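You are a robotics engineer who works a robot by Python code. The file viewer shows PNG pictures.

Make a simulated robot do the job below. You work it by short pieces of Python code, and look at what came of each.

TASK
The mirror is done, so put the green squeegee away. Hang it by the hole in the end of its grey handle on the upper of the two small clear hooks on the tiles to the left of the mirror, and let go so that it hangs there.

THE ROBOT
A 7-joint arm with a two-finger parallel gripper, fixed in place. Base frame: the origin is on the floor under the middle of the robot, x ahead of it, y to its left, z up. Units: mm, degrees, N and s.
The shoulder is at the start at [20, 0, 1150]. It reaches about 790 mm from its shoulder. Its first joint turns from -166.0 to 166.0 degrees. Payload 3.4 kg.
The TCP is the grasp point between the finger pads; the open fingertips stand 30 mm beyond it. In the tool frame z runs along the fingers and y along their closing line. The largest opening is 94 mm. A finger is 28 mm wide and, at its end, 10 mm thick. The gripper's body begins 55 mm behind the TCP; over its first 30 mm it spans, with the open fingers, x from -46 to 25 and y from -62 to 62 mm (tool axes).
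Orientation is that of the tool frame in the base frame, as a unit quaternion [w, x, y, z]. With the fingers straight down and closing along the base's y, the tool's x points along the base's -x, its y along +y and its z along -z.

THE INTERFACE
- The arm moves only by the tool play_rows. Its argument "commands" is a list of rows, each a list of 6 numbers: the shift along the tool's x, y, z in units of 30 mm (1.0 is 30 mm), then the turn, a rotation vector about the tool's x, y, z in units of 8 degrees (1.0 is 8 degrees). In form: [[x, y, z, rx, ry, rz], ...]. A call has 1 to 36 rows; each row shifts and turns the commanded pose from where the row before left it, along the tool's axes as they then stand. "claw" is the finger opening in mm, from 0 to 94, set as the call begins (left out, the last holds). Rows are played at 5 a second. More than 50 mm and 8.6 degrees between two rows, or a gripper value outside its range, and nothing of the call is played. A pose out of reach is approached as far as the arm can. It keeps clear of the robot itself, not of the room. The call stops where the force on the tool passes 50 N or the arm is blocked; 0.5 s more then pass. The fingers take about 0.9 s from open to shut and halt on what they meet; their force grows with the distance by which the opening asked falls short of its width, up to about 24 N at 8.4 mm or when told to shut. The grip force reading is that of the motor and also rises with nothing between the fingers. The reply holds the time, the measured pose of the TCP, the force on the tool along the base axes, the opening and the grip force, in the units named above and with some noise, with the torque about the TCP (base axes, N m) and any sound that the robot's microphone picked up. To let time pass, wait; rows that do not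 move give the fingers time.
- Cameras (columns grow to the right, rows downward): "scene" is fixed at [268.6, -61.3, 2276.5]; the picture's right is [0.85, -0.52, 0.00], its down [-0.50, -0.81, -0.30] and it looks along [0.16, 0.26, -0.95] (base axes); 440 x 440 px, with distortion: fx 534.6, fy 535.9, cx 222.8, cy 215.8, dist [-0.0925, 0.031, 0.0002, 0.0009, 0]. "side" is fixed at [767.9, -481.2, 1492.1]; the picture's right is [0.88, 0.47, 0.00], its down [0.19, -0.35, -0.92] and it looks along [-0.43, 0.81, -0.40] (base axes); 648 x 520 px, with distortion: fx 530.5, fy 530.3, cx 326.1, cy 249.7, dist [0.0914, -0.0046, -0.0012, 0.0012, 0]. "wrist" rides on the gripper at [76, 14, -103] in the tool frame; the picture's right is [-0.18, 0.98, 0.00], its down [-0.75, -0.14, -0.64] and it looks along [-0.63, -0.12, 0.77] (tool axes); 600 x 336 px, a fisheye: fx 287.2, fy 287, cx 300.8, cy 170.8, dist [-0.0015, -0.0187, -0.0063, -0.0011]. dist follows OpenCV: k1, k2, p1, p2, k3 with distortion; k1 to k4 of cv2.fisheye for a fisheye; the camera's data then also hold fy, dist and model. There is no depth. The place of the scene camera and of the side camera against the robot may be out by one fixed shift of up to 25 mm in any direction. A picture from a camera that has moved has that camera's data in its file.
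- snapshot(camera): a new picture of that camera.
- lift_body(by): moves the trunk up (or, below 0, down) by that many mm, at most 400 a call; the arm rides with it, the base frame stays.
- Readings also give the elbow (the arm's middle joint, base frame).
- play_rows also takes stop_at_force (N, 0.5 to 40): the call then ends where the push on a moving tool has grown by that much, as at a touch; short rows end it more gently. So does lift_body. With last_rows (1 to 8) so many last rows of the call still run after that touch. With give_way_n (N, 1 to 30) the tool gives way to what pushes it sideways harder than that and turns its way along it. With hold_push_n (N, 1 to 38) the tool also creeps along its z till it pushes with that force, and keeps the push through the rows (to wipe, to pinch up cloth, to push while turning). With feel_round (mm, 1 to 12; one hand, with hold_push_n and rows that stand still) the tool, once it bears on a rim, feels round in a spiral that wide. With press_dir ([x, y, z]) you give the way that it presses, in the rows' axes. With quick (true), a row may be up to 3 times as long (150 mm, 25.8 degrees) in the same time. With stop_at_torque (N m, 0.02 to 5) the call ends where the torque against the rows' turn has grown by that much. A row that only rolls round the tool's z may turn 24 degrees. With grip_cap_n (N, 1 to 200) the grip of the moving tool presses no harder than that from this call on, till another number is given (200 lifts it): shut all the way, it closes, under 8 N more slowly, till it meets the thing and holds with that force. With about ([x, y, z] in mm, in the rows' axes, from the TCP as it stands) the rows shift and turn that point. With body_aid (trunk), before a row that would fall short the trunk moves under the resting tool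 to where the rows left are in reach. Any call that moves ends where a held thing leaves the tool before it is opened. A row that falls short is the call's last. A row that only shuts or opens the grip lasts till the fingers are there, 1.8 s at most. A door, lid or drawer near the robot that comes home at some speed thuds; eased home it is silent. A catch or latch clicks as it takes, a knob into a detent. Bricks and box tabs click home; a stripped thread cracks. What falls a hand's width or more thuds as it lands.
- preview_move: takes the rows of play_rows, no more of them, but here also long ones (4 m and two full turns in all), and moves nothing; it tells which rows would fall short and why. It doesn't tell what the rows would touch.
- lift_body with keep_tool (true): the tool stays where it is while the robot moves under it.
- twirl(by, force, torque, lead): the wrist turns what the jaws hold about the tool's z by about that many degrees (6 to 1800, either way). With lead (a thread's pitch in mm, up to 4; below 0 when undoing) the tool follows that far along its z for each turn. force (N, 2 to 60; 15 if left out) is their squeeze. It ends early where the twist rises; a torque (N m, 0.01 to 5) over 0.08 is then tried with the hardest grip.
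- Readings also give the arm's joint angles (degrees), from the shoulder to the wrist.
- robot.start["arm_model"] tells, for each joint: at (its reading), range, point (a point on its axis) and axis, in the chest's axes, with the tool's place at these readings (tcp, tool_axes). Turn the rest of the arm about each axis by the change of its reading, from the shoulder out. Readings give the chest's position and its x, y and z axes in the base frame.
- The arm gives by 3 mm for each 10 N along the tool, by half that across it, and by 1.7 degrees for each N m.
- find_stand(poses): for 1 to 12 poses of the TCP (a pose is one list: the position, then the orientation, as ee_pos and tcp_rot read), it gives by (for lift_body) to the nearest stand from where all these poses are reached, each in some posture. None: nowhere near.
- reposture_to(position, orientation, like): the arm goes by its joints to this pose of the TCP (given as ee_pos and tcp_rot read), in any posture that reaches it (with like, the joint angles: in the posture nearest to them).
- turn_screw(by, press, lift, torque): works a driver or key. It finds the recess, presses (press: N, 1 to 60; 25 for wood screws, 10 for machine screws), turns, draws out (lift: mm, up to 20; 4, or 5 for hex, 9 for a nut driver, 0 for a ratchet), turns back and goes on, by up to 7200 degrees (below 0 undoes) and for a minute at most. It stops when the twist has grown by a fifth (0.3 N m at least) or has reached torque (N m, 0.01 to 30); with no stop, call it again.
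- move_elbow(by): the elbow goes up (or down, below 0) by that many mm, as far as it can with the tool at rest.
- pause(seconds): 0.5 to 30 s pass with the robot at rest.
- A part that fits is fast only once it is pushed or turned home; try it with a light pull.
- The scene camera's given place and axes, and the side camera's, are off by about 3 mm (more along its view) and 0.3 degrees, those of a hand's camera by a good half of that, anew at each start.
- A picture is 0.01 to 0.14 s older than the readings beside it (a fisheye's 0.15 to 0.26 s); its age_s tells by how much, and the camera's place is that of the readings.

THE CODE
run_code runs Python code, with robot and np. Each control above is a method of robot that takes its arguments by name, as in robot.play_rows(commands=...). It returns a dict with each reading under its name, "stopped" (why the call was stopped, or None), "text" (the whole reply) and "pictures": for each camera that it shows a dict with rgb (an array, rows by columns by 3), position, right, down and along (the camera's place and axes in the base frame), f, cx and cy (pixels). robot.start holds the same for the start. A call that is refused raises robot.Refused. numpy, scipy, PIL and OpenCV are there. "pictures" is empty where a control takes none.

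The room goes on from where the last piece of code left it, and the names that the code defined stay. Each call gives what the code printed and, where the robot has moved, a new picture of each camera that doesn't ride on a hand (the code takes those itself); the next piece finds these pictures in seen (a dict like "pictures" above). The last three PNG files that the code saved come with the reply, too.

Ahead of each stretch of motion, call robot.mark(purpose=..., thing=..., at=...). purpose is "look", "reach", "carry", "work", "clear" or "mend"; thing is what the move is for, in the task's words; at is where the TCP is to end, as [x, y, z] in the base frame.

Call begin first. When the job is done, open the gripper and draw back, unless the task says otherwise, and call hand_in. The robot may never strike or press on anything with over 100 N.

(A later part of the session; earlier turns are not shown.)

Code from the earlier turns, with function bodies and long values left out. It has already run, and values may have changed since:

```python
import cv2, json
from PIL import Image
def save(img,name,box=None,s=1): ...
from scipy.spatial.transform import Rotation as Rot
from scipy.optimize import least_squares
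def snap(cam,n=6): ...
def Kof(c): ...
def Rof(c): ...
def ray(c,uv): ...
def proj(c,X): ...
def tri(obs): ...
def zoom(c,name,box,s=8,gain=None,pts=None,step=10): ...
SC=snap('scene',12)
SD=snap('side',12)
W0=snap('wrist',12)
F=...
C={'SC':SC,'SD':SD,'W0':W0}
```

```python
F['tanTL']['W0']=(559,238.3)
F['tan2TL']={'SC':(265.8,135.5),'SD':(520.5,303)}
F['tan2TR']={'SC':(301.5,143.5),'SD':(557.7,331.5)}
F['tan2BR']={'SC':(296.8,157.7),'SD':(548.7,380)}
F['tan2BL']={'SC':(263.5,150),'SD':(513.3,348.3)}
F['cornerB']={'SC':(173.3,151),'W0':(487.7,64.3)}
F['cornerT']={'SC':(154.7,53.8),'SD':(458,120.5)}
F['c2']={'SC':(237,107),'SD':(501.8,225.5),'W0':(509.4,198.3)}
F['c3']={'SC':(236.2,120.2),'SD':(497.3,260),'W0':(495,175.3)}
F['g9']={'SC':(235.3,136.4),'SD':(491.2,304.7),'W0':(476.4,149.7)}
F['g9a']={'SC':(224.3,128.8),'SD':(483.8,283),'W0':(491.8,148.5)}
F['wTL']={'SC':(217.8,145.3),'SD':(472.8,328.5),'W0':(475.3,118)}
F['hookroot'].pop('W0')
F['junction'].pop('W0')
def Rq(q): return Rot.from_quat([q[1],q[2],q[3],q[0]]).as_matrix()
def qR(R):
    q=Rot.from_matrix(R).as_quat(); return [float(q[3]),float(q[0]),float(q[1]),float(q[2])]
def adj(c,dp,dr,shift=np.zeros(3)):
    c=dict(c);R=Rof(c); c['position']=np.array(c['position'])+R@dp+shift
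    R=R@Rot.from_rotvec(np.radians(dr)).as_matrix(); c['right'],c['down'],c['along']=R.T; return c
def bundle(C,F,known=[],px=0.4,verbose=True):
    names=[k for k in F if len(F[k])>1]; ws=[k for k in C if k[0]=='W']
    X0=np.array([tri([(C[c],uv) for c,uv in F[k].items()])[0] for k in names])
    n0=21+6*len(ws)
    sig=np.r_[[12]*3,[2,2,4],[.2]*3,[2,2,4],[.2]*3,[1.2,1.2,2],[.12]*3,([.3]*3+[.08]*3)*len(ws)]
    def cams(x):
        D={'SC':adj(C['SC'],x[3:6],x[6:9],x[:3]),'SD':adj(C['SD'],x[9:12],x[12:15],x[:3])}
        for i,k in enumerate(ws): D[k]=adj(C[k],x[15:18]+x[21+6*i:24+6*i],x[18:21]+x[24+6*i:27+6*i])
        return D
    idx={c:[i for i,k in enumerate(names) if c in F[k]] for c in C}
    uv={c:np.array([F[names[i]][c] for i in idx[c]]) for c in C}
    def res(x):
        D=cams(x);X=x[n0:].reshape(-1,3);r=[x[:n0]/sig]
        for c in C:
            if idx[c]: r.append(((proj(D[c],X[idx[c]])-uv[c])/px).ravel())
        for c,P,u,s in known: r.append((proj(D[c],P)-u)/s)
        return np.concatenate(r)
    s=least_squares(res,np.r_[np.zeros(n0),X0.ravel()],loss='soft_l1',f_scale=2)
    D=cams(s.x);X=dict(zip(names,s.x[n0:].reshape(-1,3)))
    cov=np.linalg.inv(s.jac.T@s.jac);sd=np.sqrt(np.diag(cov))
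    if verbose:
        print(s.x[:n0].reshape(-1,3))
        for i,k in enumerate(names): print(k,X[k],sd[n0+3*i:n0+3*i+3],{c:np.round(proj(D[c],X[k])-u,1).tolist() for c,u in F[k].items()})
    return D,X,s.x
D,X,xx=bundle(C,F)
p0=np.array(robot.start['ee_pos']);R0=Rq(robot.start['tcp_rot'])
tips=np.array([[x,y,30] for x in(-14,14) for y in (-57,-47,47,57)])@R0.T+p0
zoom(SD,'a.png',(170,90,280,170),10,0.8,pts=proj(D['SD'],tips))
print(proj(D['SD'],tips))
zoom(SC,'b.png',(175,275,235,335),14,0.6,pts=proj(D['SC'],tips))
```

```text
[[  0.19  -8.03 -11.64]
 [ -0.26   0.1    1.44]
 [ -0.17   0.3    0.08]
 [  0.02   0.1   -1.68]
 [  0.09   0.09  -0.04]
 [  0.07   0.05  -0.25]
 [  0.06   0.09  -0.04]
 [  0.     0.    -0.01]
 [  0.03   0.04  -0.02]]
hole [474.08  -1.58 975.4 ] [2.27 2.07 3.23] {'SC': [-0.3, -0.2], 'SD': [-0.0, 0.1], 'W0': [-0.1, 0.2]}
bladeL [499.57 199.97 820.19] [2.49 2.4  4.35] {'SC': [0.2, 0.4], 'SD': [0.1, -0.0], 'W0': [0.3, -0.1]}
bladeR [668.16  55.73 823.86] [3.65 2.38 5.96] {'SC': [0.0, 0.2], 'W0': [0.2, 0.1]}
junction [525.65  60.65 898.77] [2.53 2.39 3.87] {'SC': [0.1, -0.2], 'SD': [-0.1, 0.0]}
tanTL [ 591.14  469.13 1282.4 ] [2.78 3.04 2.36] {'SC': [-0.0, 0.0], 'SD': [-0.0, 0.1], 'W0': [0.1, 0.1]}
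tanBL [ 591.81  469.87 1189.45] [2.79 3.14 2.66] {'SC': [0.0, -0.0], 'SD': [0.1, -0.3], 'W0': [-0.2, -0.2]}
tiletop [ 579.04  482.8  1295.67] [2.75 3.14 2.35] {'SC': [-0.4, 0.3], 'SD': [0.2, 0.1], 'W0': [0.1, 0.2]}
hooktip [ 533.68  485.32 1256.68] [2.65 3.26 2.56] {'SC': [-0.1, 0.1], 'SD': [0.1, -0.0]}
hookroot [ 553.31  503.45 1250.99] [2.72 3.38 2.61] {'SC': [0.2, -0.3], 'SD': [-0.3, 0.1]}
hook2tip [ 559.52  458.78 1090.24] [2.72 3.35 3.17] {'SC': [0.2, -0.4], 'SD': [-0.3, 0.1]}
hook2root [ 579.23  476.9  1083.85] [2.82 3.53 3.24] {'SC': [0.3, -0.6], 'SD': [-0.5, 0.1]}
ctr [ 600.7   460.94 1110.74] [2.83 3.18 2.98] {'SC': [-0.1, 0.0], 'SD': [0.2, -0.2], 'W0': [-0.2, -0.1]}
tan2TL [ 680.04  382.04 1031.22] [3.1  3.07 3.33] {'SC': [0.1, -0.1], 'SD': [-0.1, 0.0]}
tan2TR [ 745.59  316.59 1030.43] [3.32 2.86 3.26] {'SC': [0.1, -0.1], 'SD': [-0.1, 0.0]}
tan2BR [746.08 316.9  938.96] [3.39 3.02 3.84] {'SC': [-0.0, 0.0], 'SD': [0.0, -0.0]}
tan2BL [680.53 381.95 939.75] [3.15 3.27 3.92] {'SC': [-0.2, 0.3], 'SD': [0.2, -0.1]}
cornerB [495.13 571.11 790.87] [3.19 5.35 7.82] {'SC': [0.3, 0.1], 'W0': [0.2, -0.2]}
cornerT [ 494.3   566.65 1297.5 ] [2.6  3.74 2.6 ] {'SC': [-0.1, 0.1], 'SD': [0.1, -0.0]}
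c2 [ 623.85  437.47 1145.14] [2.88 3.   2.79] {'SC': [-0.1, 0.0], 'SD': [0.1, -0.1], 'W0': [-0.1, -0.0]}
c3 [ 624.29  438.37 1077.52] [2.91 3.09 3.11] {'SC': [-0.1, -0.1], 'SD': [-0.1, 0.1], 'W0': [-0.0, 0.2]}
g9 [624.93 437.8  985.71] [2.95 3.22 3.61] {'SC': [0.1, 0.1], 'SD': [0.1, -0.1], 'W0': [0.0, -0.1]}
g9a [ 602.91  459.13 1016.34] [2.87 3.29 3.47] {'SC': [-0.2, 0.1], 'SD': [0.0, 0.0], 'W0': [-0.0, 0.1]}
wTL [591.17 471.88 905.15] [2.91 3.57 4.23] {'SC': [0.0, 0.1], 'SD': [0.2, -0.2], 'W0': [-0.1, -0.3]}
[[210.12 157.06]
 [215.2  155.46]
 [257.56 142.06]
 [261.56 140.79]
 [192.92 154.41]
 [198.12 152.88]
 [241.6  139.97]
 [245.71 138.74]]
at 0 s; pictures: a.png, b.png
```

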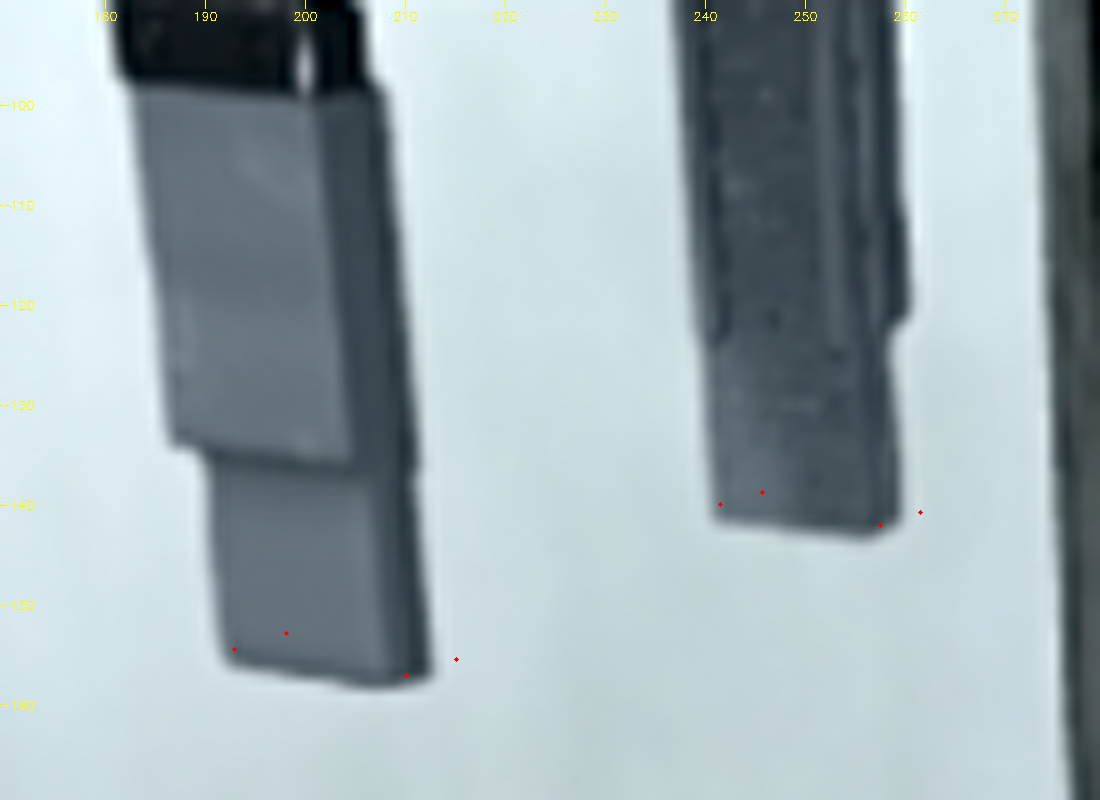

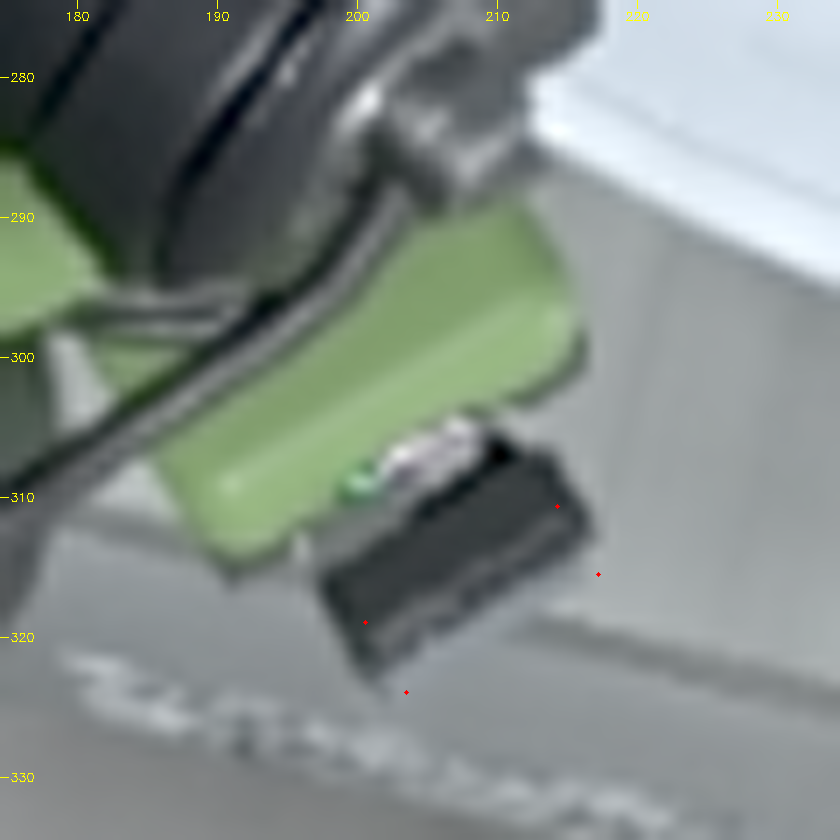

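```python
known=[('SD',tips[i],np.array(u),1.0) for i,u in [(0,(208.7,158.4)),(1,(213,157)),(2,(256.2,143.7)),(3,(259.8,142.3)),(4,(192,155.9)),(6,(240.7,141.6))]]
D,X,xx=bundle(C,F,known,verbose=False)
print(xx[:21].reshape(-1,3))
s2=np.sqrt(.5)
Mroom=np.array([[s2,-s2,0],[s2,s2,0],[0,0,1]])  # u,d,z
def udz(p): return np.array(p)@Mroom.T
def xyz(p): return np.array(p)@Mroom
for k in X: print(k,X[k],udz(X[k]))
def onz(c,uv,z):
    o,d=ray(c,uv); return o+d*(z-o[2])/d[2]
for nm,o in {'spout':{'SC':(287.5,235),'SD':(431,403),'W0':(353.5,150)},'lever':{'SD':(449.5,370.3),'W0':(367.5,171)},'taptop':{'SC':(296.5,195),'SD':(493,372),'W0':(388.5,178)}}.items():
    p,e=tri([(D[c],u) for c,u in o.items()]); print(nm,udz(p),e)
for z in (790,800):
  print(z,[udz(onz(D['SD'],u,z)) for u in[(245,372.5),(292,364),(299,362)]],[udz(onz(D['SC'],u,z)) for u in [(173.3,151),(162,188),(148,238),(141,262)]],[udz(onz(D['W0'],u,z)) for u in [(487.7,64.3),(436,2)]])
zoom(SC,'a.png',(90,0,230,300),4,0.7)
zoom(SD,'b.png',(230,270,480,520),4,0.9)
zoom(W0,'c.png',(340,0,600,200),4,0.9)
```

```text
[[ 1.52 -6.41 -9.7 ]
 [-0.24  0.05  1.35]
 [-0.19  0.28  0.09]
 [ 0.03  0.08 -1.66]
 [ 0.06  0.06  0.03]
 [ 0.48  0.56 -0.63]
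 [ 0.03  0.15 -0.02]]
hole [474.78  -0.16 976.82] [335.83 335.61 976.82]
bladeL [500.3  201.34 821.45] [211.4  496.13 821.45]
bladeR [668.94  57.16 825.14] [432.59 513.43 825.14]
junction [526.4   62.06 900.1 ] [328.34 416.1  900.1 ]
tanTL [ 592.3   470.94 1283.49] [  85.82  751.83 1283.49]
tanBL [ 592.89  471.64 1190.47] [  85.74  752.74 1190.47]
tiletop [ 580.2   484.65 1296.77] [  67.57  752.96 1296.77]
hooktip [ 534.8   487.11 1257.82] [  33.72  722.6  1257.82]
hookroot [ 554.44  505.26 1252.09] [  34.78  749.32 1252.09]
hook2tip [ 560.51  460.49 1091.3 ] [  70.73  721.96 1091.3 ]
hook2root [ 580.23  478.61 1084.88] [  71.86  748.71 1084.88]
ctr [ 601.73  462.64 1111.74] [  98.35  752.62 1111.74]
tan2TL [ 681.03  383.64 1032.23] [ 210.29  752.84 1032.23]
tan2TR [ 746.6   318.13 1031.46] [ 302.97  752.88 1031.46]
tan2BR [747.02 318.42 939.92] [303.06 753.38 939.92]
tan2BL [681.44 383.52 940.7 ] [210.66 753.05 940.7 ]
cornerB [495.86 572.61 792.32] [-54.27 755.52 792.32]
cornerT [ 495.44  568.55 1298.6 ] [ -51.69  752.36 1298.6 ]
c2 [ 624.91  439.14 1146.17] [ 131.36  752.4  1146.17]
c3 [ 625.3   440.01 1078.54] [ 131.02  753.29 1078.54]
g9 [625.88 439.41 986.71] [131.85 753.28 986.71]
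g9a [ 603.87  460.78 1017.33] [ 101.18  752.82 1017.33]
wTL [592.06 473.51 906.12] [ 83.83 753.47 906.12]
spout [320.12 533.24 955.81] [1.6281775458773158, 1.03173752515796, 0.7591035964495461]
lever [ 318.75  561.3  1008.22] [0.5634631106402883, 0.5634631106401474]
taptop [318.56 632.54 988.18] [2.405787541359025, 3.219392880652953, 2.0188823961942615]
790 [array([-61.15, 305.33, 790.  ]), array([-61.17, 408.2 , 790.  ]), array([-63.85, 424.66, 790.  ])] [array([-55.52, 756.48, 790.  ]), array([-56.91, 634.31, 790.  ]), array([-55.48, 478.46, 790.  ]), array([-55.71, 406.46, 790.  ])] [array([-53.96, 757.22, 790.  ]), array([-58.23, 520.74, 790.  ])]
800 [array([-47.42, 303.79, 800.  ]), array([-47.43, 405.18, 800.  ]), array([-50.08, 421.4 , 800.  ])] [array([-53.52, 752.32, 800.  ]), array([-54.91, 630.98, 800.  ]), array([-53.48, 476.19, 800.  ]), array([-53.72, 404.68, 800.  ])] [array([-51.76, 749.39, 800.  ]), array([-55.97, 516.47, 800.  ])]
at 0 s; pictures: a.png, b.png, c.png
```

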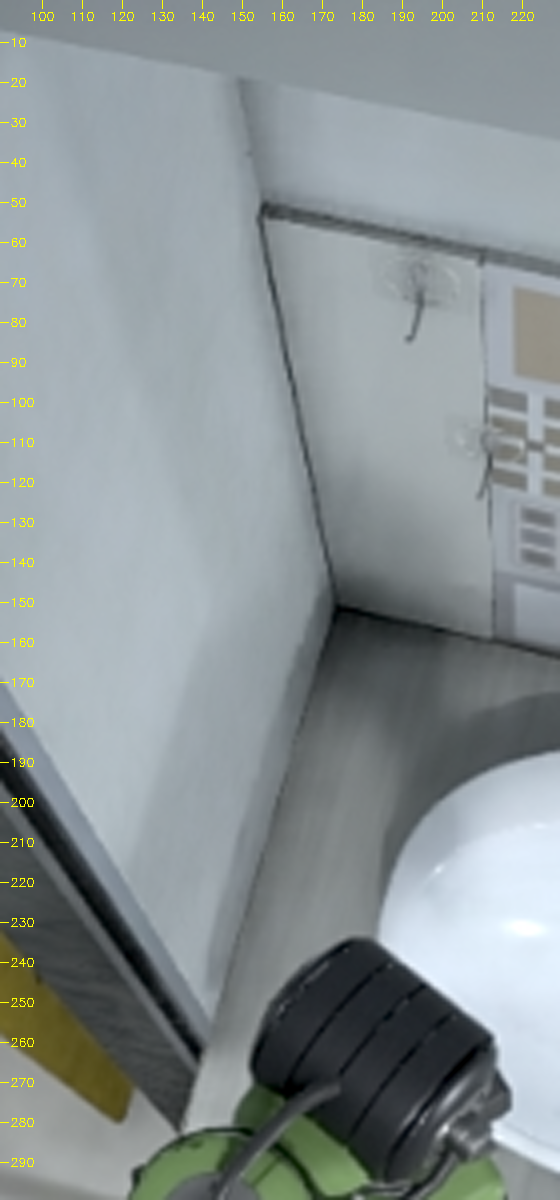

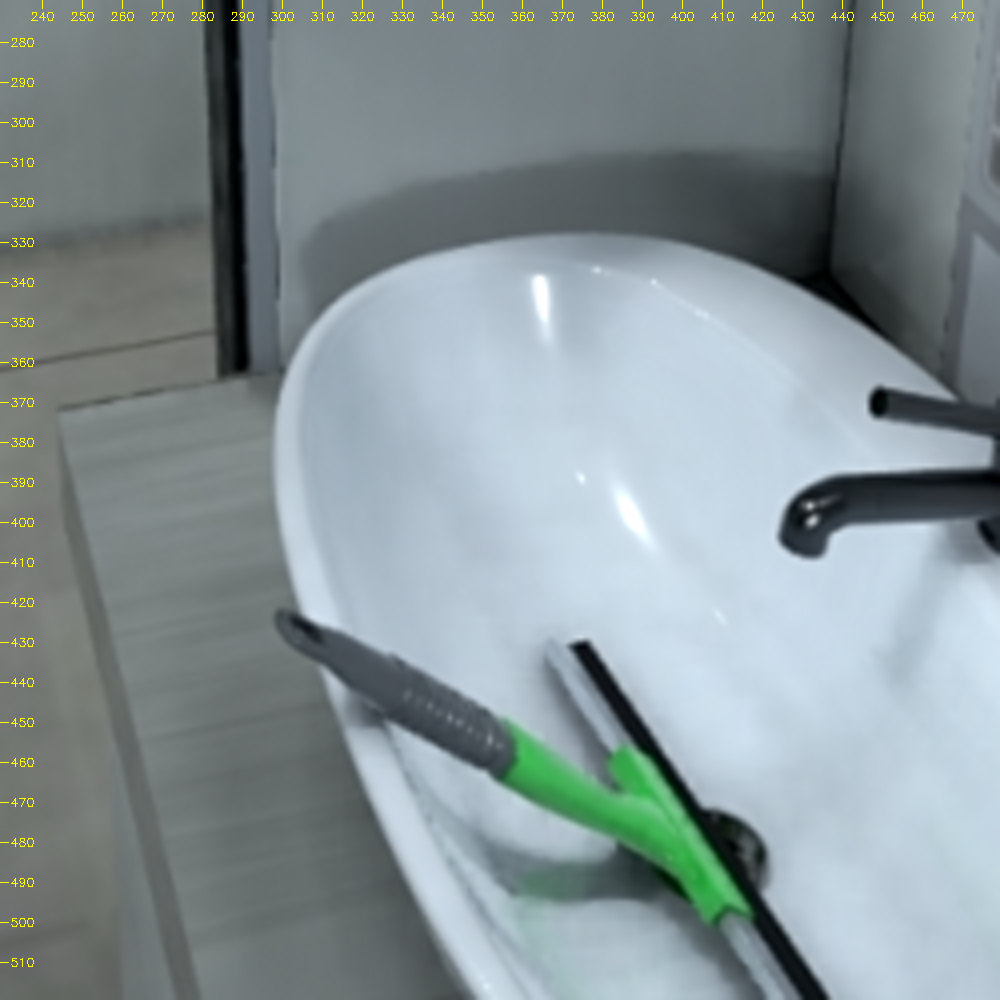

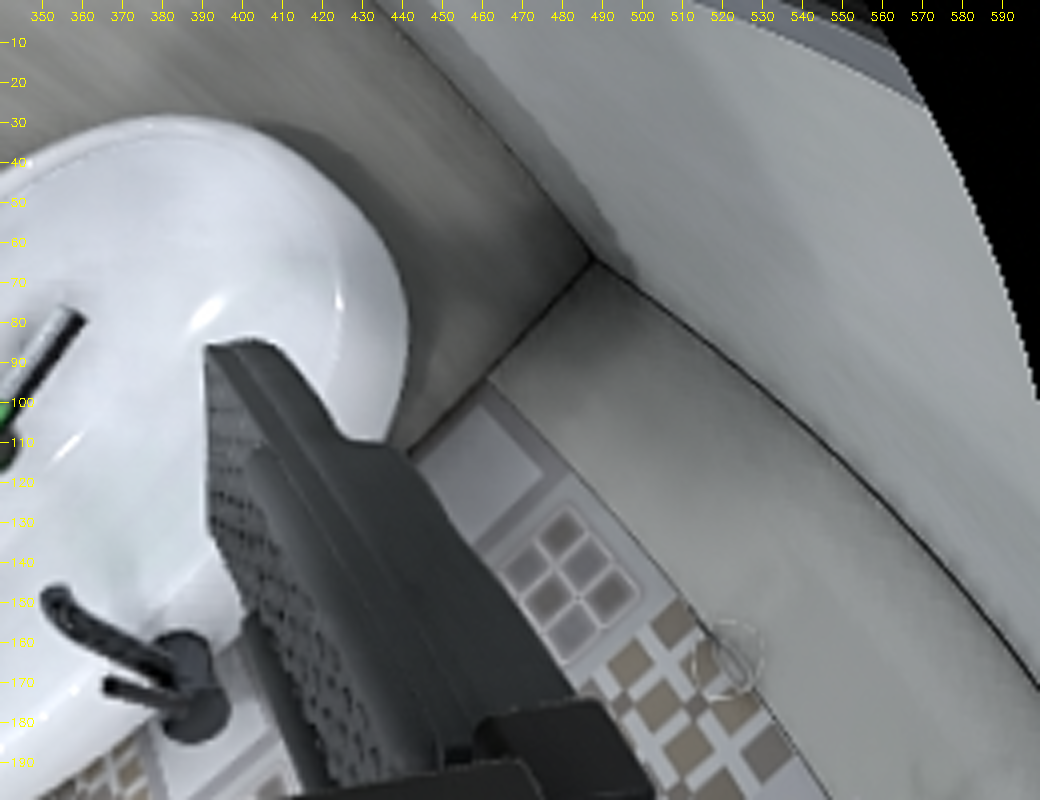

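```python
def vline(obs):
    A=[];b=[]
    for c,uv in obs:
        o,d=ray(c,uv);n=np.array([d[1],-d[0]]);n/=np.linalg.norm(n);A.append(n);b.append(n@o[:2])
    p=np.linalg.lstsq(np.array(A),np.array(b),rcond=None)[0];return udz([*p,0])
print('corner',vline([(D['SC'],(149.3,20)),(D['SC'],(155.3,49)),(D['SD'],(474,2)),(D['SD'],(463.5,95))]))
print('frame',vline([(D['SC'],(90,168)),(D['SC'],(143,257)),(D['SD'],(297.3,280)),(D['SD'],(299,360)),(D['W0'],(569,26))]))
print('mirror edge',vline([(D['SC'],(257,42)),(D['SC'],(250,110)),(D['SD'],(510,245)),(D['SD'],(523,135))]))
bl=udz(X['bladeR']-X['bladeL']);print(bl,np.degrees(np.arctan2(bl[1],bl[0])))
hh=udz((X['bladeR']+X['bladeL'])/2-X['hole']);print(hh,np.degrees(np.arctan2(-hh[0],hh[1])))
yaw=np.radians(4.7)
e_b=xyz([np.cos(yaw),np.sin(yaw),0]); e_f=xyz([-np.sin(yaw),np.cos(yaw),0]); ez=np.array([0,0,1.])
def ortho(c,O,ea,eb,ra,rb,s=4,name=None,gain=0.8,grid=20):
    a=np.arange(ra[0],ra[1],1/s);b=np.arange(rb[1],rb[0],-1/s);A,B=np.meshgrid(a,b)
    P=O+A.reshape(-1,1)*ea+B.reshape(-1,1)*eb
    uv=proj(c,P).reshape(*A.shape,2).astype(np.float32)
    im=cv2.remap(c.get('rgbf',c['rgb']).astype(np.float32),uv[...,0],uv[...,1],cv2.INTER_CUBIC)
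    lo,hi=np.percentile(im,[.1,99.9]);im=(np.clip((im-lo)/(hi-lo),0,1)**gain*255).astype(np.uint8)
    for x in range(int(np.ceil(ra[0]/grid))*grid,int(ra[1]),grid):
        cv2.putText(im,str(x),(int((x-ra[0])*s)-8,12),0,.4,(255,255,0))
        for y in range(int(np.ceil(rb[0]/grid))*grid,int(rb[1]),grid):
            cv2.circle(im,(int((x-ra[0])*s),int((rb[1]-y)*s)),1,(255,0,0),-1)
            cv2.putText(im,str(y),(0,int((rb[1]-y)*s)+4),0,.4,(255,255,0))
    if name: Image.fromarray(im).save(name)
    return im
ortho(D['SD'],X['hole'],e_f,ez,(-30,230),(-180,50),4,'a.png')
al=np.radians(47);e_h=e_f*np.cos(al)-ez*np.sin(al)
ims=[ortho(D[k],X['hole'],e_h,e_b,(-30,250),(-45,45),4) for k in ('SC','SD','W0')]
Image.fromarray(np.vstack(ims)).save('b.png')
ortho(D['SD'],xyz([34.3,0,0]),xyz([0,1,0]),ez,(705,770),(1235,1300),14,'c.png',grid=5)
```

```text
corner [-50.92 757.41   0.  ]
frame [-52.33 422.06   0.  ]
mirror edge [163.39 746.7    0.  ]
[221.19  17.3    3.69] 4.471628184616858
[ -13.84  169.18 -153.52] 4.676940880284697
at 0 s; pictures: a.png, b.png, c.png
```

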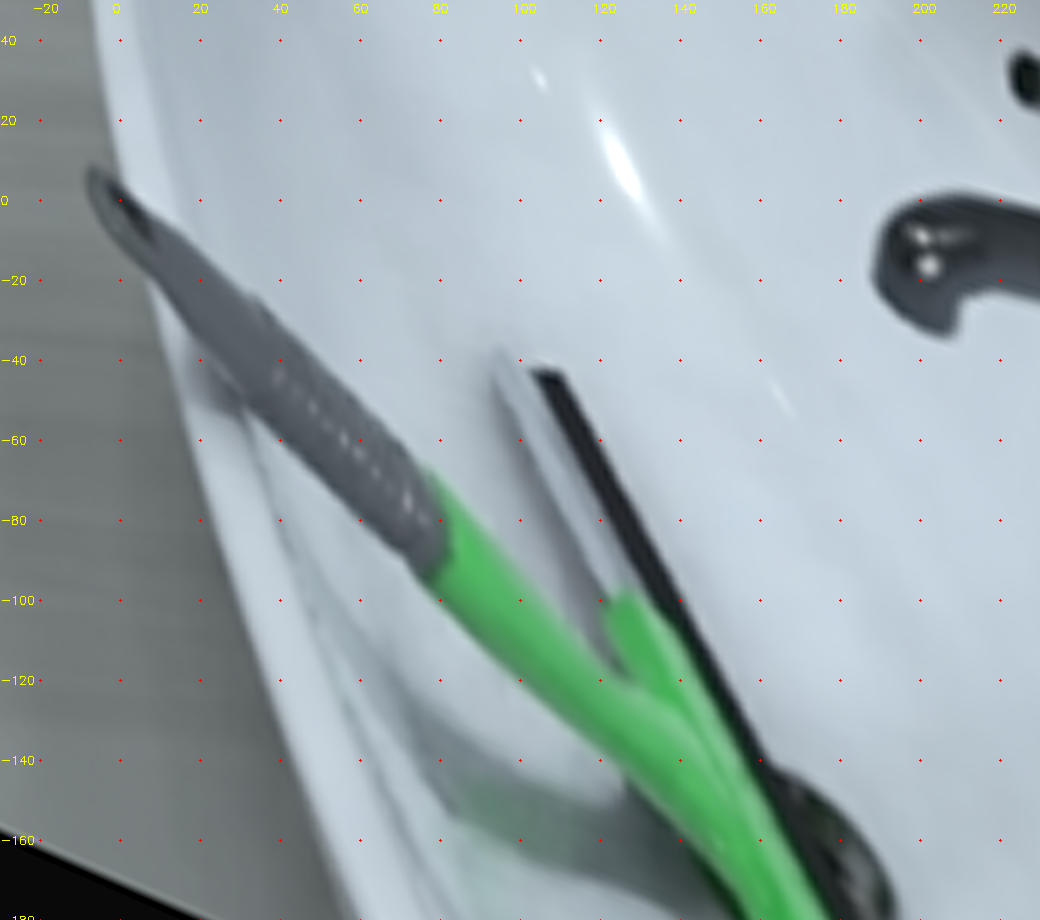

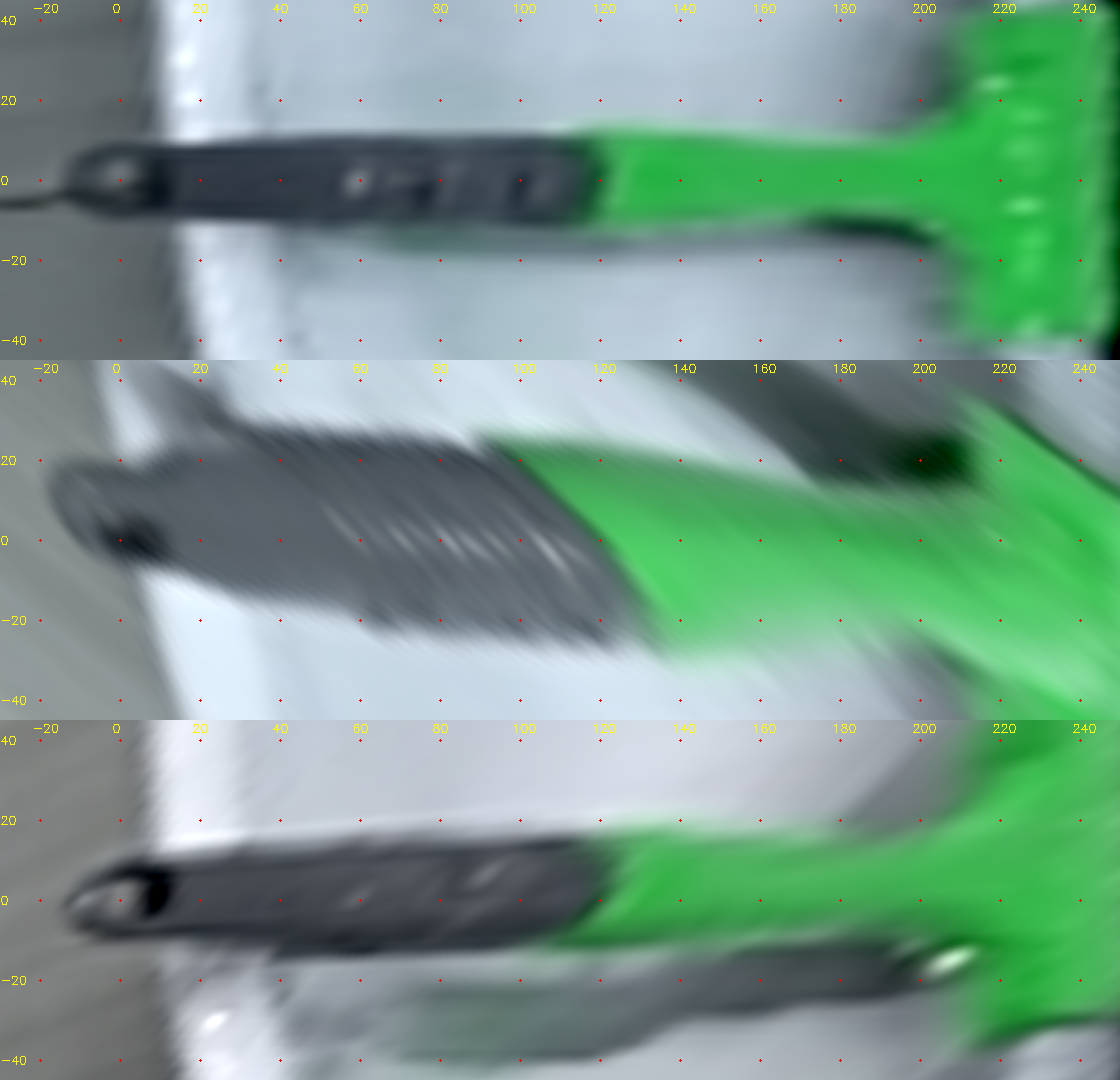

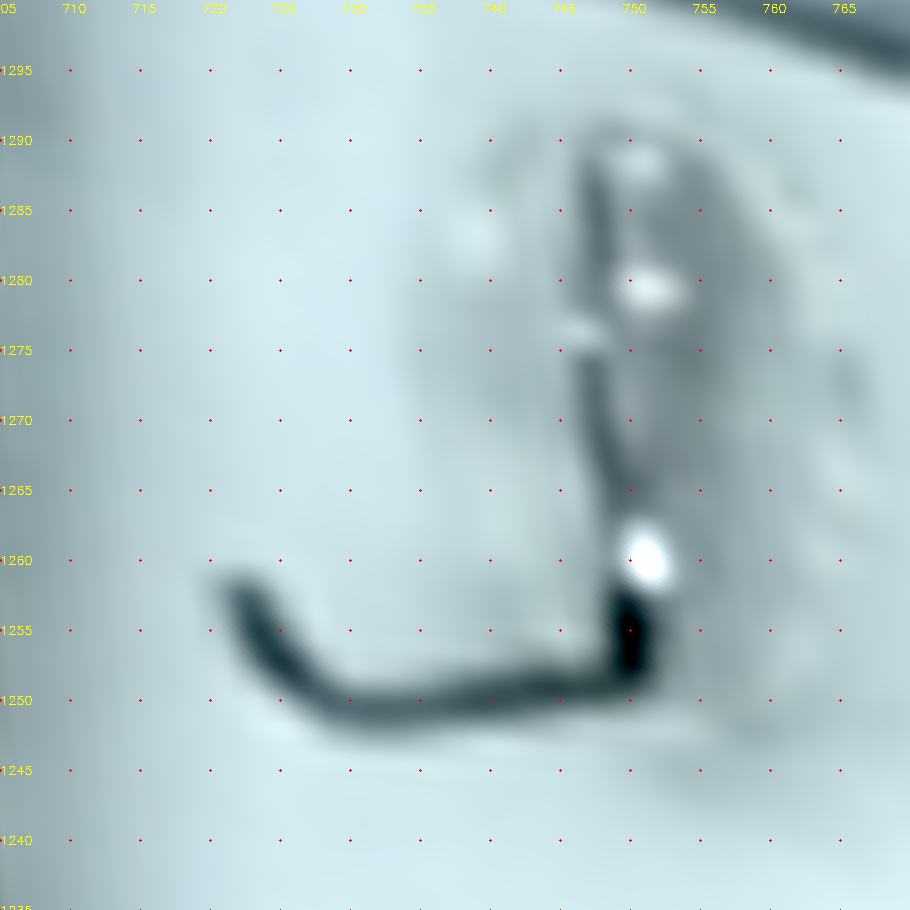

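```python
AM=robot.start['arm_model'];q_at=np.array(AM['at']);PT=np.array(AM['point']);AX=np.array(AM['axis']);AX/=np.linalg.norm(AX,axis=1)[:,None];RG=np.array(AM['range'])
chest0=np.array(robot.start['chest position'])
def fk(q,chest=None):
    chest=chest0 if chest is None else chest
    R=np.eye(3);t=np.zeros(3);J=[];A=[]
    for i in range(7):
        J.append(R@PT[i]+t+chest);A.append(R@AX[i])
        Ri=Rot.from_rotvec(AX[i]*np.radians(q[i]-q_at[i])).as_matrix()
        t=R@(PT[i]-Ri@PT[i])+t;R=R@Ri
    return R@np.array(AM['tcp'])+t+chest,R@np.array(AM['tool_axes']).T,np.array(J),np.array(A)
def ik(p,R,q0,w=0.02,chest=None):
    def r(q):
        a,b,_,_=fk(q,chest);return np.r_[a-p,300*Rot.from_matrix(b@R.T).as_rotvec(),w*(q-q0)]
    s=least_squares(r,np.clip(q0,RG[:,0]+1,RG[:,1]-1),bounds=(RG[:,0],RG[:,1]));return s.x,np.linalg.norm(s.fun[:6])
def rv(a,deg): return Rot.from_rotvec(np.array(a)/np.linalg.norm(a)*np.radians(deg)).as_matrix()
U=xyz([1,0,0]);Dd=xyz([0,1,0])
def graspR(t):
    t=np.radians(t);z=-e_f*np.sin(t)-ez*np.cos(t);y=-e_b;return np.c_[np.cross(y,z),y,z]
al=np.radians(46);e_h=e_f*np.cos(al)-ez*np.sin(al)
H0=X['hole']-e_f*1-ez*1
Rg=graspR(12);pg=H0+e_h*76-Rg[:,2]*19
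print(pg,udz(pg),Rg)
hole_t=Rg.T@(H0-pg);print('hole tool',hole_t)
# squeegee frame: columns right(b), toward wall(m), up(h)
S_t=Rg.T@np.c_[-e_b,np.cross(-e_h,-e_b),-e_h];print(S_t)
def hangR(roll,pitch,yw):
    S=rv(ez,yw)@rv(U,-pitch)@rv(Dd,-roll)@np.c_[U,Dd,ez];return S@S_t.T
qg,e=ik(pg,Rg,q_at);print('grasp',qg,e)
for yw in (0,8):
 for pit in (3,15):
  R=hangR(7.5,pit,yw);p=xyz([34.3,731,1247])-R@hole_t
  print(yw,pit,udz(p),udz(R[:,2]))
  for j7 in (-165,165):
    for j3 in (-60,0,60):
        q,e=ik(p,R,np.array([-45,60,j3,40,0,60,j7]));J=fk(q)[2];print('   ',q,round(e,1),udz(J[3]),udz(J[5]))
R=hangR(7.5,8,5);p=xyz([34.3,731,1247])-R@hole_t
print(robot.find_stand(poses=[list(map(float,pg))+qR(Rg),list(map(float,p))+qR(R)]))
```

```text
[510.83  42.35 939.74] [331.27 391.16 939.74] [[-0.63 -0.76 -0.13]
 [-0.75  0.65 -0.16]
 [ 0.21 -0.   -0.98]]
hole tool [ 63.01   0.   -23.5 ]
[[ 0.    0.56  0.83]
 [ 1.   -0.    0.  ]
 [ 0.    0.83 -0.56]]
grasp [-14.71  62.75 -17.3   65.81 -14.26  60.63 -32.35] 0.007928346841173073
0 3 [  42.83  711.88 1183.1 ] [ 0.07  0.8  -0.6 ]
    [ -52.12   55.09  -32.8    45.59  -23.46   23.77 -161.8 ] 0.0 [  -1.02  294.72 1310.16] [  27.84  548.11 1305.48]
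    [ -49.57   53.27  -20.6    47.8   -13.26   25.27 -172.  ] 0.0 [   5.27  291.36 1316.37] [  27.84  548.11 1305.48]
    [ -49.56   53.27  -20.6    47.79  -13.25   25.27 -172.  ] 0.0 [   5.27  291.36 1316.37] [  27.84  548.11 1305.49]
    [-44.33  52.18  -0.56  48.72   3.45  25.89 172.  ] 0.0 [  18.82  289.41 1319.81] [  27.85  548.1  1305.48]
    [-44.03  52.2    0.52  48.68   4.35  25.86 171.14] 0.0 [  19.59  289.43 1319.75] [  27.85  548.1  1305.48]
    [-38.13  54.27  24.33  45.46  23.95  23.66 151.86] 0.0 [  34.59  293.38 1312.11] [  27.85  548.09 1305.47]
0 15 [  42.83  699.01 1188.47] [ 0.07  0.66 -0.75]
    [ -43.04   64.4   -10.78   13.92  -14.76   59.31 -172.  ] 1.7 [  32.13  318.6  1258.3 ] [  27.73  562.46 1341.34]
    [ -43.03   64.43  -10.76   13.85  -14.76   59.35 -172.  ] 1.7 [  32.17  318.66 1258.13] [  27.73  562.46 1341.34]
    [ -43.02   64.46  -10.75   13.78  -14.76   59.4  -172.  ] 1.7 [  32.21  318.72 1257.96] [  27.73  562.46 1341.34]
    [-44.34  63.5   -2.67  16.37   2.26  58.94 172.  ] 0.1 [  20.34  317.49 1262.52] [  27.84  564.14 1342.17]
    [-44.34  63.49  -2.67  16.39   2.26  58.93 172.  ] 0.1 [  20.34  317.47 1262.57] [  27.85  564.14 1342.17]
    [-44.48  63.84  -1.55  15.62   4.6   59.29 169.82] 0.2 [  18.92  318.17 1260.73] [  27.85  564.07 1342.13]
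8 3 [  45.41  713.25 1183.1 ] [-0.04  0.8  -0.6 ]
    [ -46.34   56.25  -29.06   41.18  -31.14   23.13 -166.24] 0.0 [  25.34  298.71 1303.51] [  53.36  548.98 1305.48]
    [ -45.26   55.07  -22.6    43.27  -25.85   24.38 -172.  ] 0.0 [  27.23  296.19 1307.92] [  53.36  548.99 1305.48]
    [ -45.25   55.07  -22.59   43.26  -25.85   24.38 -172.  ] 0.0 [  27.24  296.2  1307.91] [  53.36  549.   1305.49]
    [-40.9   53.07  -3.54  46.85  -9.97  26.54 172.  ] 0.0 [  37.23  291.12 1315.6 ] [  53.36  548.98 1305.47]
    [-39.09  52.91   3.47  47.34  -4.06  26.84 166.31] 0.0 [  41.75  290.26 1316.36] [  53.37  548.98 1305.47]
    [-33.45  54.61  26.87  45.94  15.92  25.97 147.  ] 0.0 [  56.09  291.68 1311.02] [  53.37  548.98 1305.47]
8 15 [  47.2   700.51 1188.47] [-0.02  0.66 -0.75]
    [ -39.11   64.53   -9.07   13.6   -25.62   57.04 -172.  ] 6.6 [  51.97  317.16 1257.42] [  50.03  558.03 1338.79]
    [ -39.11   64.54   -9.06   13.57  -25.62   57.06 -172.  ] 6.6 [  51.98  317.18 1257.35] [  50.03  558.03 1338.79]
    [ -39.11   64.56   -9.05   13.54  -25.62   57.08 -172.  ] 6.6 [  52.    317.2  1257.28] [  50.03  558.03 1338.79]
    [-40.78  64.63   3.77  13.98  -0.53  60.11 164.01] 1.3 [  35.49  319.02 1256.53] [  51.01  563.55 1341.53]
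    [-40.82  64.63   4.    13.98  -0.02  60.11 163.53] 1.3 [  35.15  319.03 1256.56] [  51.01  563.55 1341.53]
    [-40.85  64.62   4.24  13.99   0.48  60.11 163.06] 1.3 [  34.8   319.04 1256.61] [  51.02  563.55 1341.53]
{'stopped': None, 'text': 'by: 100.0', 'by': 100.0, 'pictures': {}}
at 0 s; pictures: scene, side
```

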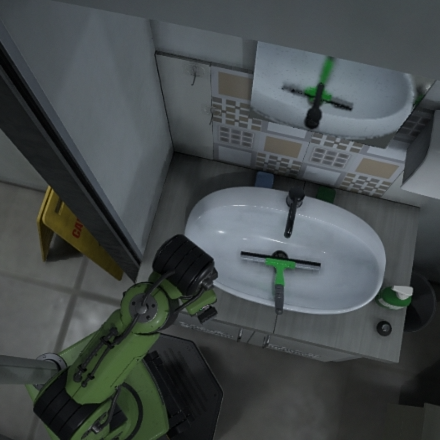

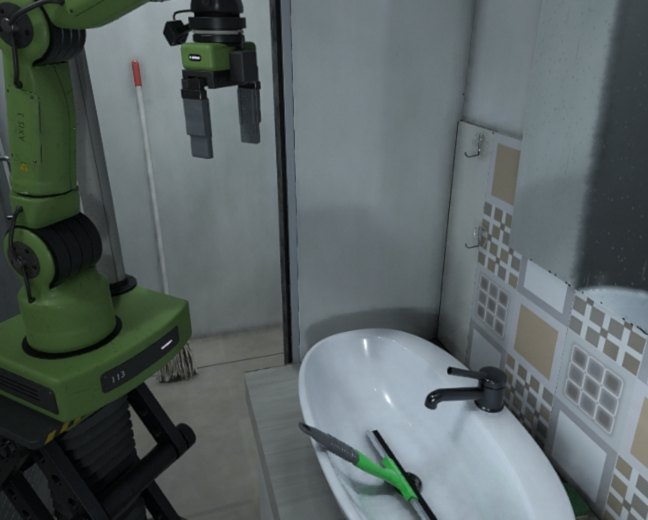

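```python
last=robot.start
def pose(r=None):
    r=last if r is None else r
    return np.array(r['ee_pos'],float),Rq(r['tcp_rot'])
def rows_from(poses,start):
    p,R=start;rows=[]
    for p1,R1 in poses:
        rows.append([float(v) for v in np.r_[R.T@(p1-p)/30,np.degrees(Rot.from_matrix(R.T@R1).as_rotvec())/8]]);p,R=p1,R1
    return rows
def slerp(Ra,Rb,s): return Ra@Rot.from_rotvec(s*Rot.from_matrix(Ra.T@Rb).as_rotvec()).as_matrix()
def ease(n): 
    t=np.arange(1,n+1)/n;return t*t*(3-2*t)
def bez(P,s):
    P=[np.array(p,float) for p in P]
    while len(P)>1: P=[a+(b-a)*s for a,b in zip(P,P[1:])]
    return P[0]
def stats(rows):
    r=np.array(rows);print(len(r),'rows; max',np.linalg.norm(r[:,:3],axis=1).max()*30,np.linalg.norm(r[:,3:],axis=1).max()*8)
Rg=graspR(11);pg=H0+e_h*83-Rg[:,2]*19
ppre=pg-Rg[:,2]*55
p,R=pose()
path=[(bez([p,p+(ppre-p)*np.array([.5,.5,.2]),ppre-Rg[:,2]*110,ppre],s),slerp(R,Rg,min(1,s*1.05))) for s in ease(16)]
rows=rows_from(path,(p,R));stats(rows)
print(ppre,robot.preview_move(commands=rows)['text'])
```

```text
16 rows; max 44.73868152511092 4.985921407126805
[520.56  53.82 988.76] every row is in reach
at 0 s; pictures: scene, side
```

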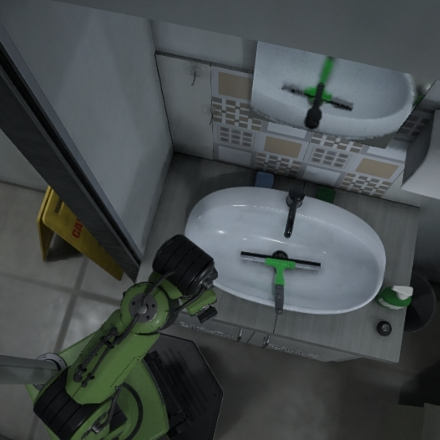

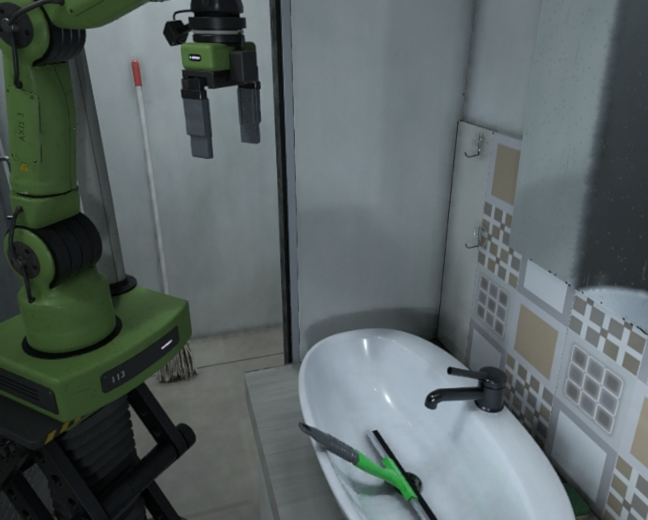

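```python
robot.mark(purpose='reach',thing='green squeegee',at=[float(v) for v in pg])
last=robot.play_rows(commands=rows,claw=46)
print(last['text'])
import time
robot.snapshot(camera='wrist')
W1=snap('wrist',8);SD1=snap('side',8);r1=last
zoom(W1,'a.png',(0,0,600,336),2,0.8,pts=proj(adj(W1,xx[15:18],xx[18:21]),[X['hole'],X['junction'],X['bladeL'],X['bladeR'],H0+e_h*83]),step=50)
```

```text
t: 4.3
ee_pos: [518.4, 53.1, 989.6]
tcp_rot: [-0.086, -0.42, 0.902, -0.041]
wrist_force: [0.2, 0.5, 0.0]
wrist_torque: [-0.03, -0.02, -0.02]
finger_gap: 45.7
grip_force: 0.1
joint angles: [-15.2, 60.1, -24.2, 59.4, -33.6, 66.6, -18.1]
elbow: [305.6, 63.3, 1284.6]
joints allow a turn about the tool's z of: [280.0, -200.0]
trunk travel left (down, up): [-269.0, 116.0]
chest position: [2.2, 0.7, 1148.5]
chest axes: [[1.0, 0.0, -0.002], [0.0, 1.0, -0.001], [0.002, 0.001, 1.0]]
at 4 s; pictures: scene, side, a.png
```

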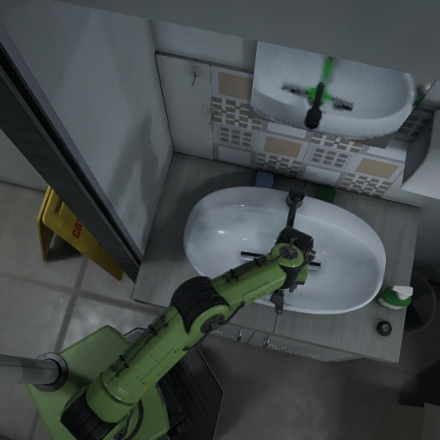

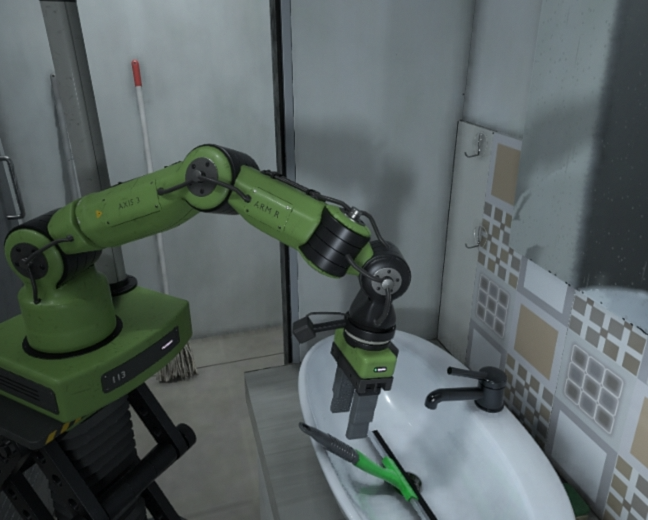

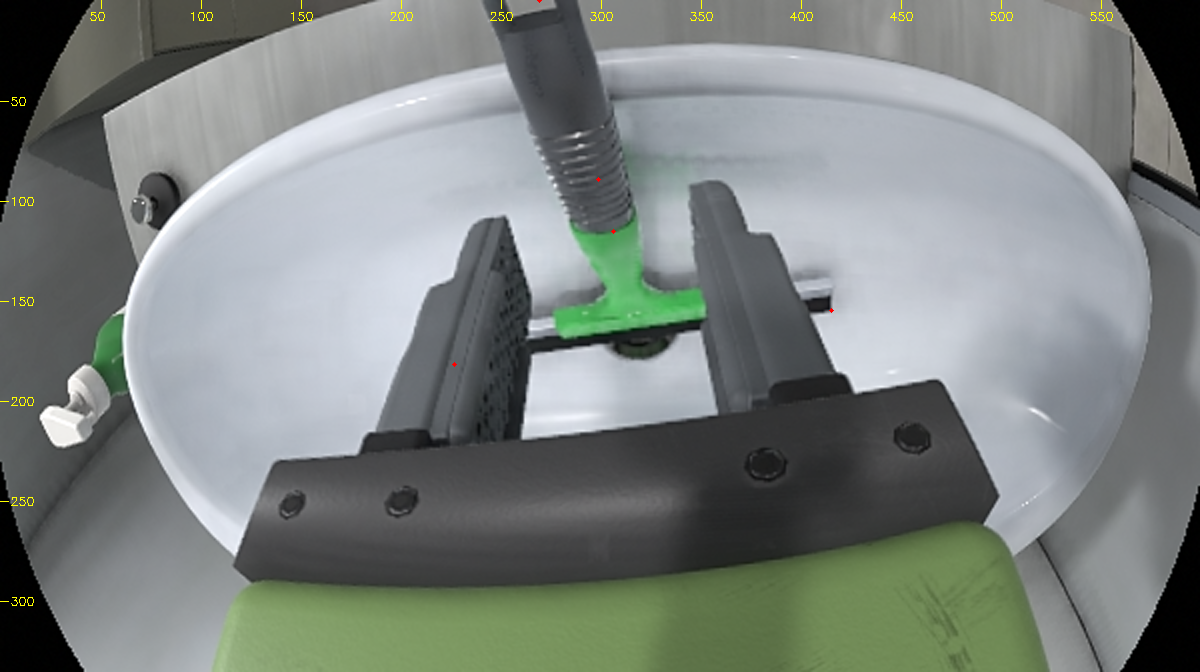

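```python
W1a=adj(W1,xx[15:18],xx[18:21])
zoom(W1,'a.png',(220,0,430,190),5,0.8)
ims=[ortho(W1a,H0,e_h,e_b,(-20,140),(-30,30),7,grid=10),ortho(D['SC'],H0,e_h,e_b,(-20,140),(-30,30),7,grid=10)]
Image.fromarray(np.vstack(ims)).save('b.png')
def fz(p): return np.array([(p-H0)@e_f,(p-H0)@e_b,p[2]-H0[2]])
for z in (920,925,930,935):
    print(z,'W1 inner',fz(onz(W1a,(315,47),z)),fz(onz(W1a,(250,54),z)),'SC inner',fz(onz(D['SC'],(285,303.3),z)),'outer W1',fz(onz(W1a,(310,24),z)),'SC',fz(onz(D['SC'],(273,306.7),z)))
p,R=pose();print(R.T@(pg-p),np.degrees(Rot.from_matrix(R.T@Rg).as_rotvec()))
for x in(-14,14):
    for y in (-33,33): print(fz(pg+Rg@np.array([x,y,30])))
tp=np.array([[x,y,30] for x in(-14,14) for y in (-32.85,-22.85,22.85,32.85)])@R.T+p
zoom(SD1,'c.png',(280,300,440,500),5,0.8,pts=proj(D['SD'],tp))
print(proj(W1a,tp))
```

```text
920 W1 inner [ 30.78 -15.49 -55.82] [ 27.35  26.27 -55.82] SC inner [ 30.27  18.49 -55.82] outer W1 [ 15.45 -14.94 -55.82] SC [ 17.24 -10.35 -55.82]
925 W1 inner [ 30.38 -15.49 -50.82] [ 27.04  25.15 -50.82] SC inner [ 29.47  18.   -50.82] outer W1 [ 15.47 -14.96 -50.82] SC [ 16.5  -10.73 -50.82]
930 W1 inner [ 29.98 -15.49 -45.82] [ 26.74  24.02 -45.82] SC inner [ 28.68  17.52 -45.82] outer W1 [ 15.48 -14.98 -45.82] SC [ 15.75 -11.11 -45.82]
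935 W1 inner [ 29.59 -15.49 -40.82] [ 26.43  22.9  -40.82] SC inner [ 27.89  17.03 -40.82] outer W1 [ 15.49 -14.99 -40.82] SC [ 15.01 -11.49 -40.82]
[-2.   -1.05 55.46] [-0.14  0.06  0.22]
[ 69.3   33.   -73.17]
[ 69.3  -33.   -73.17]
[ 41.81  33.   -67.83]
[ 41.81 -33.   -67.83]
[[248.41 149.18]
 [264.89 146.43]
 [344.45 134.12]
 [362.   131.62]
 [233.7  107.35]
 [251.53 103.68]
 [338.77  88.69]
 [358.11  86.02]]
at 4 s; pictures: a.png, b.png, c.png
```

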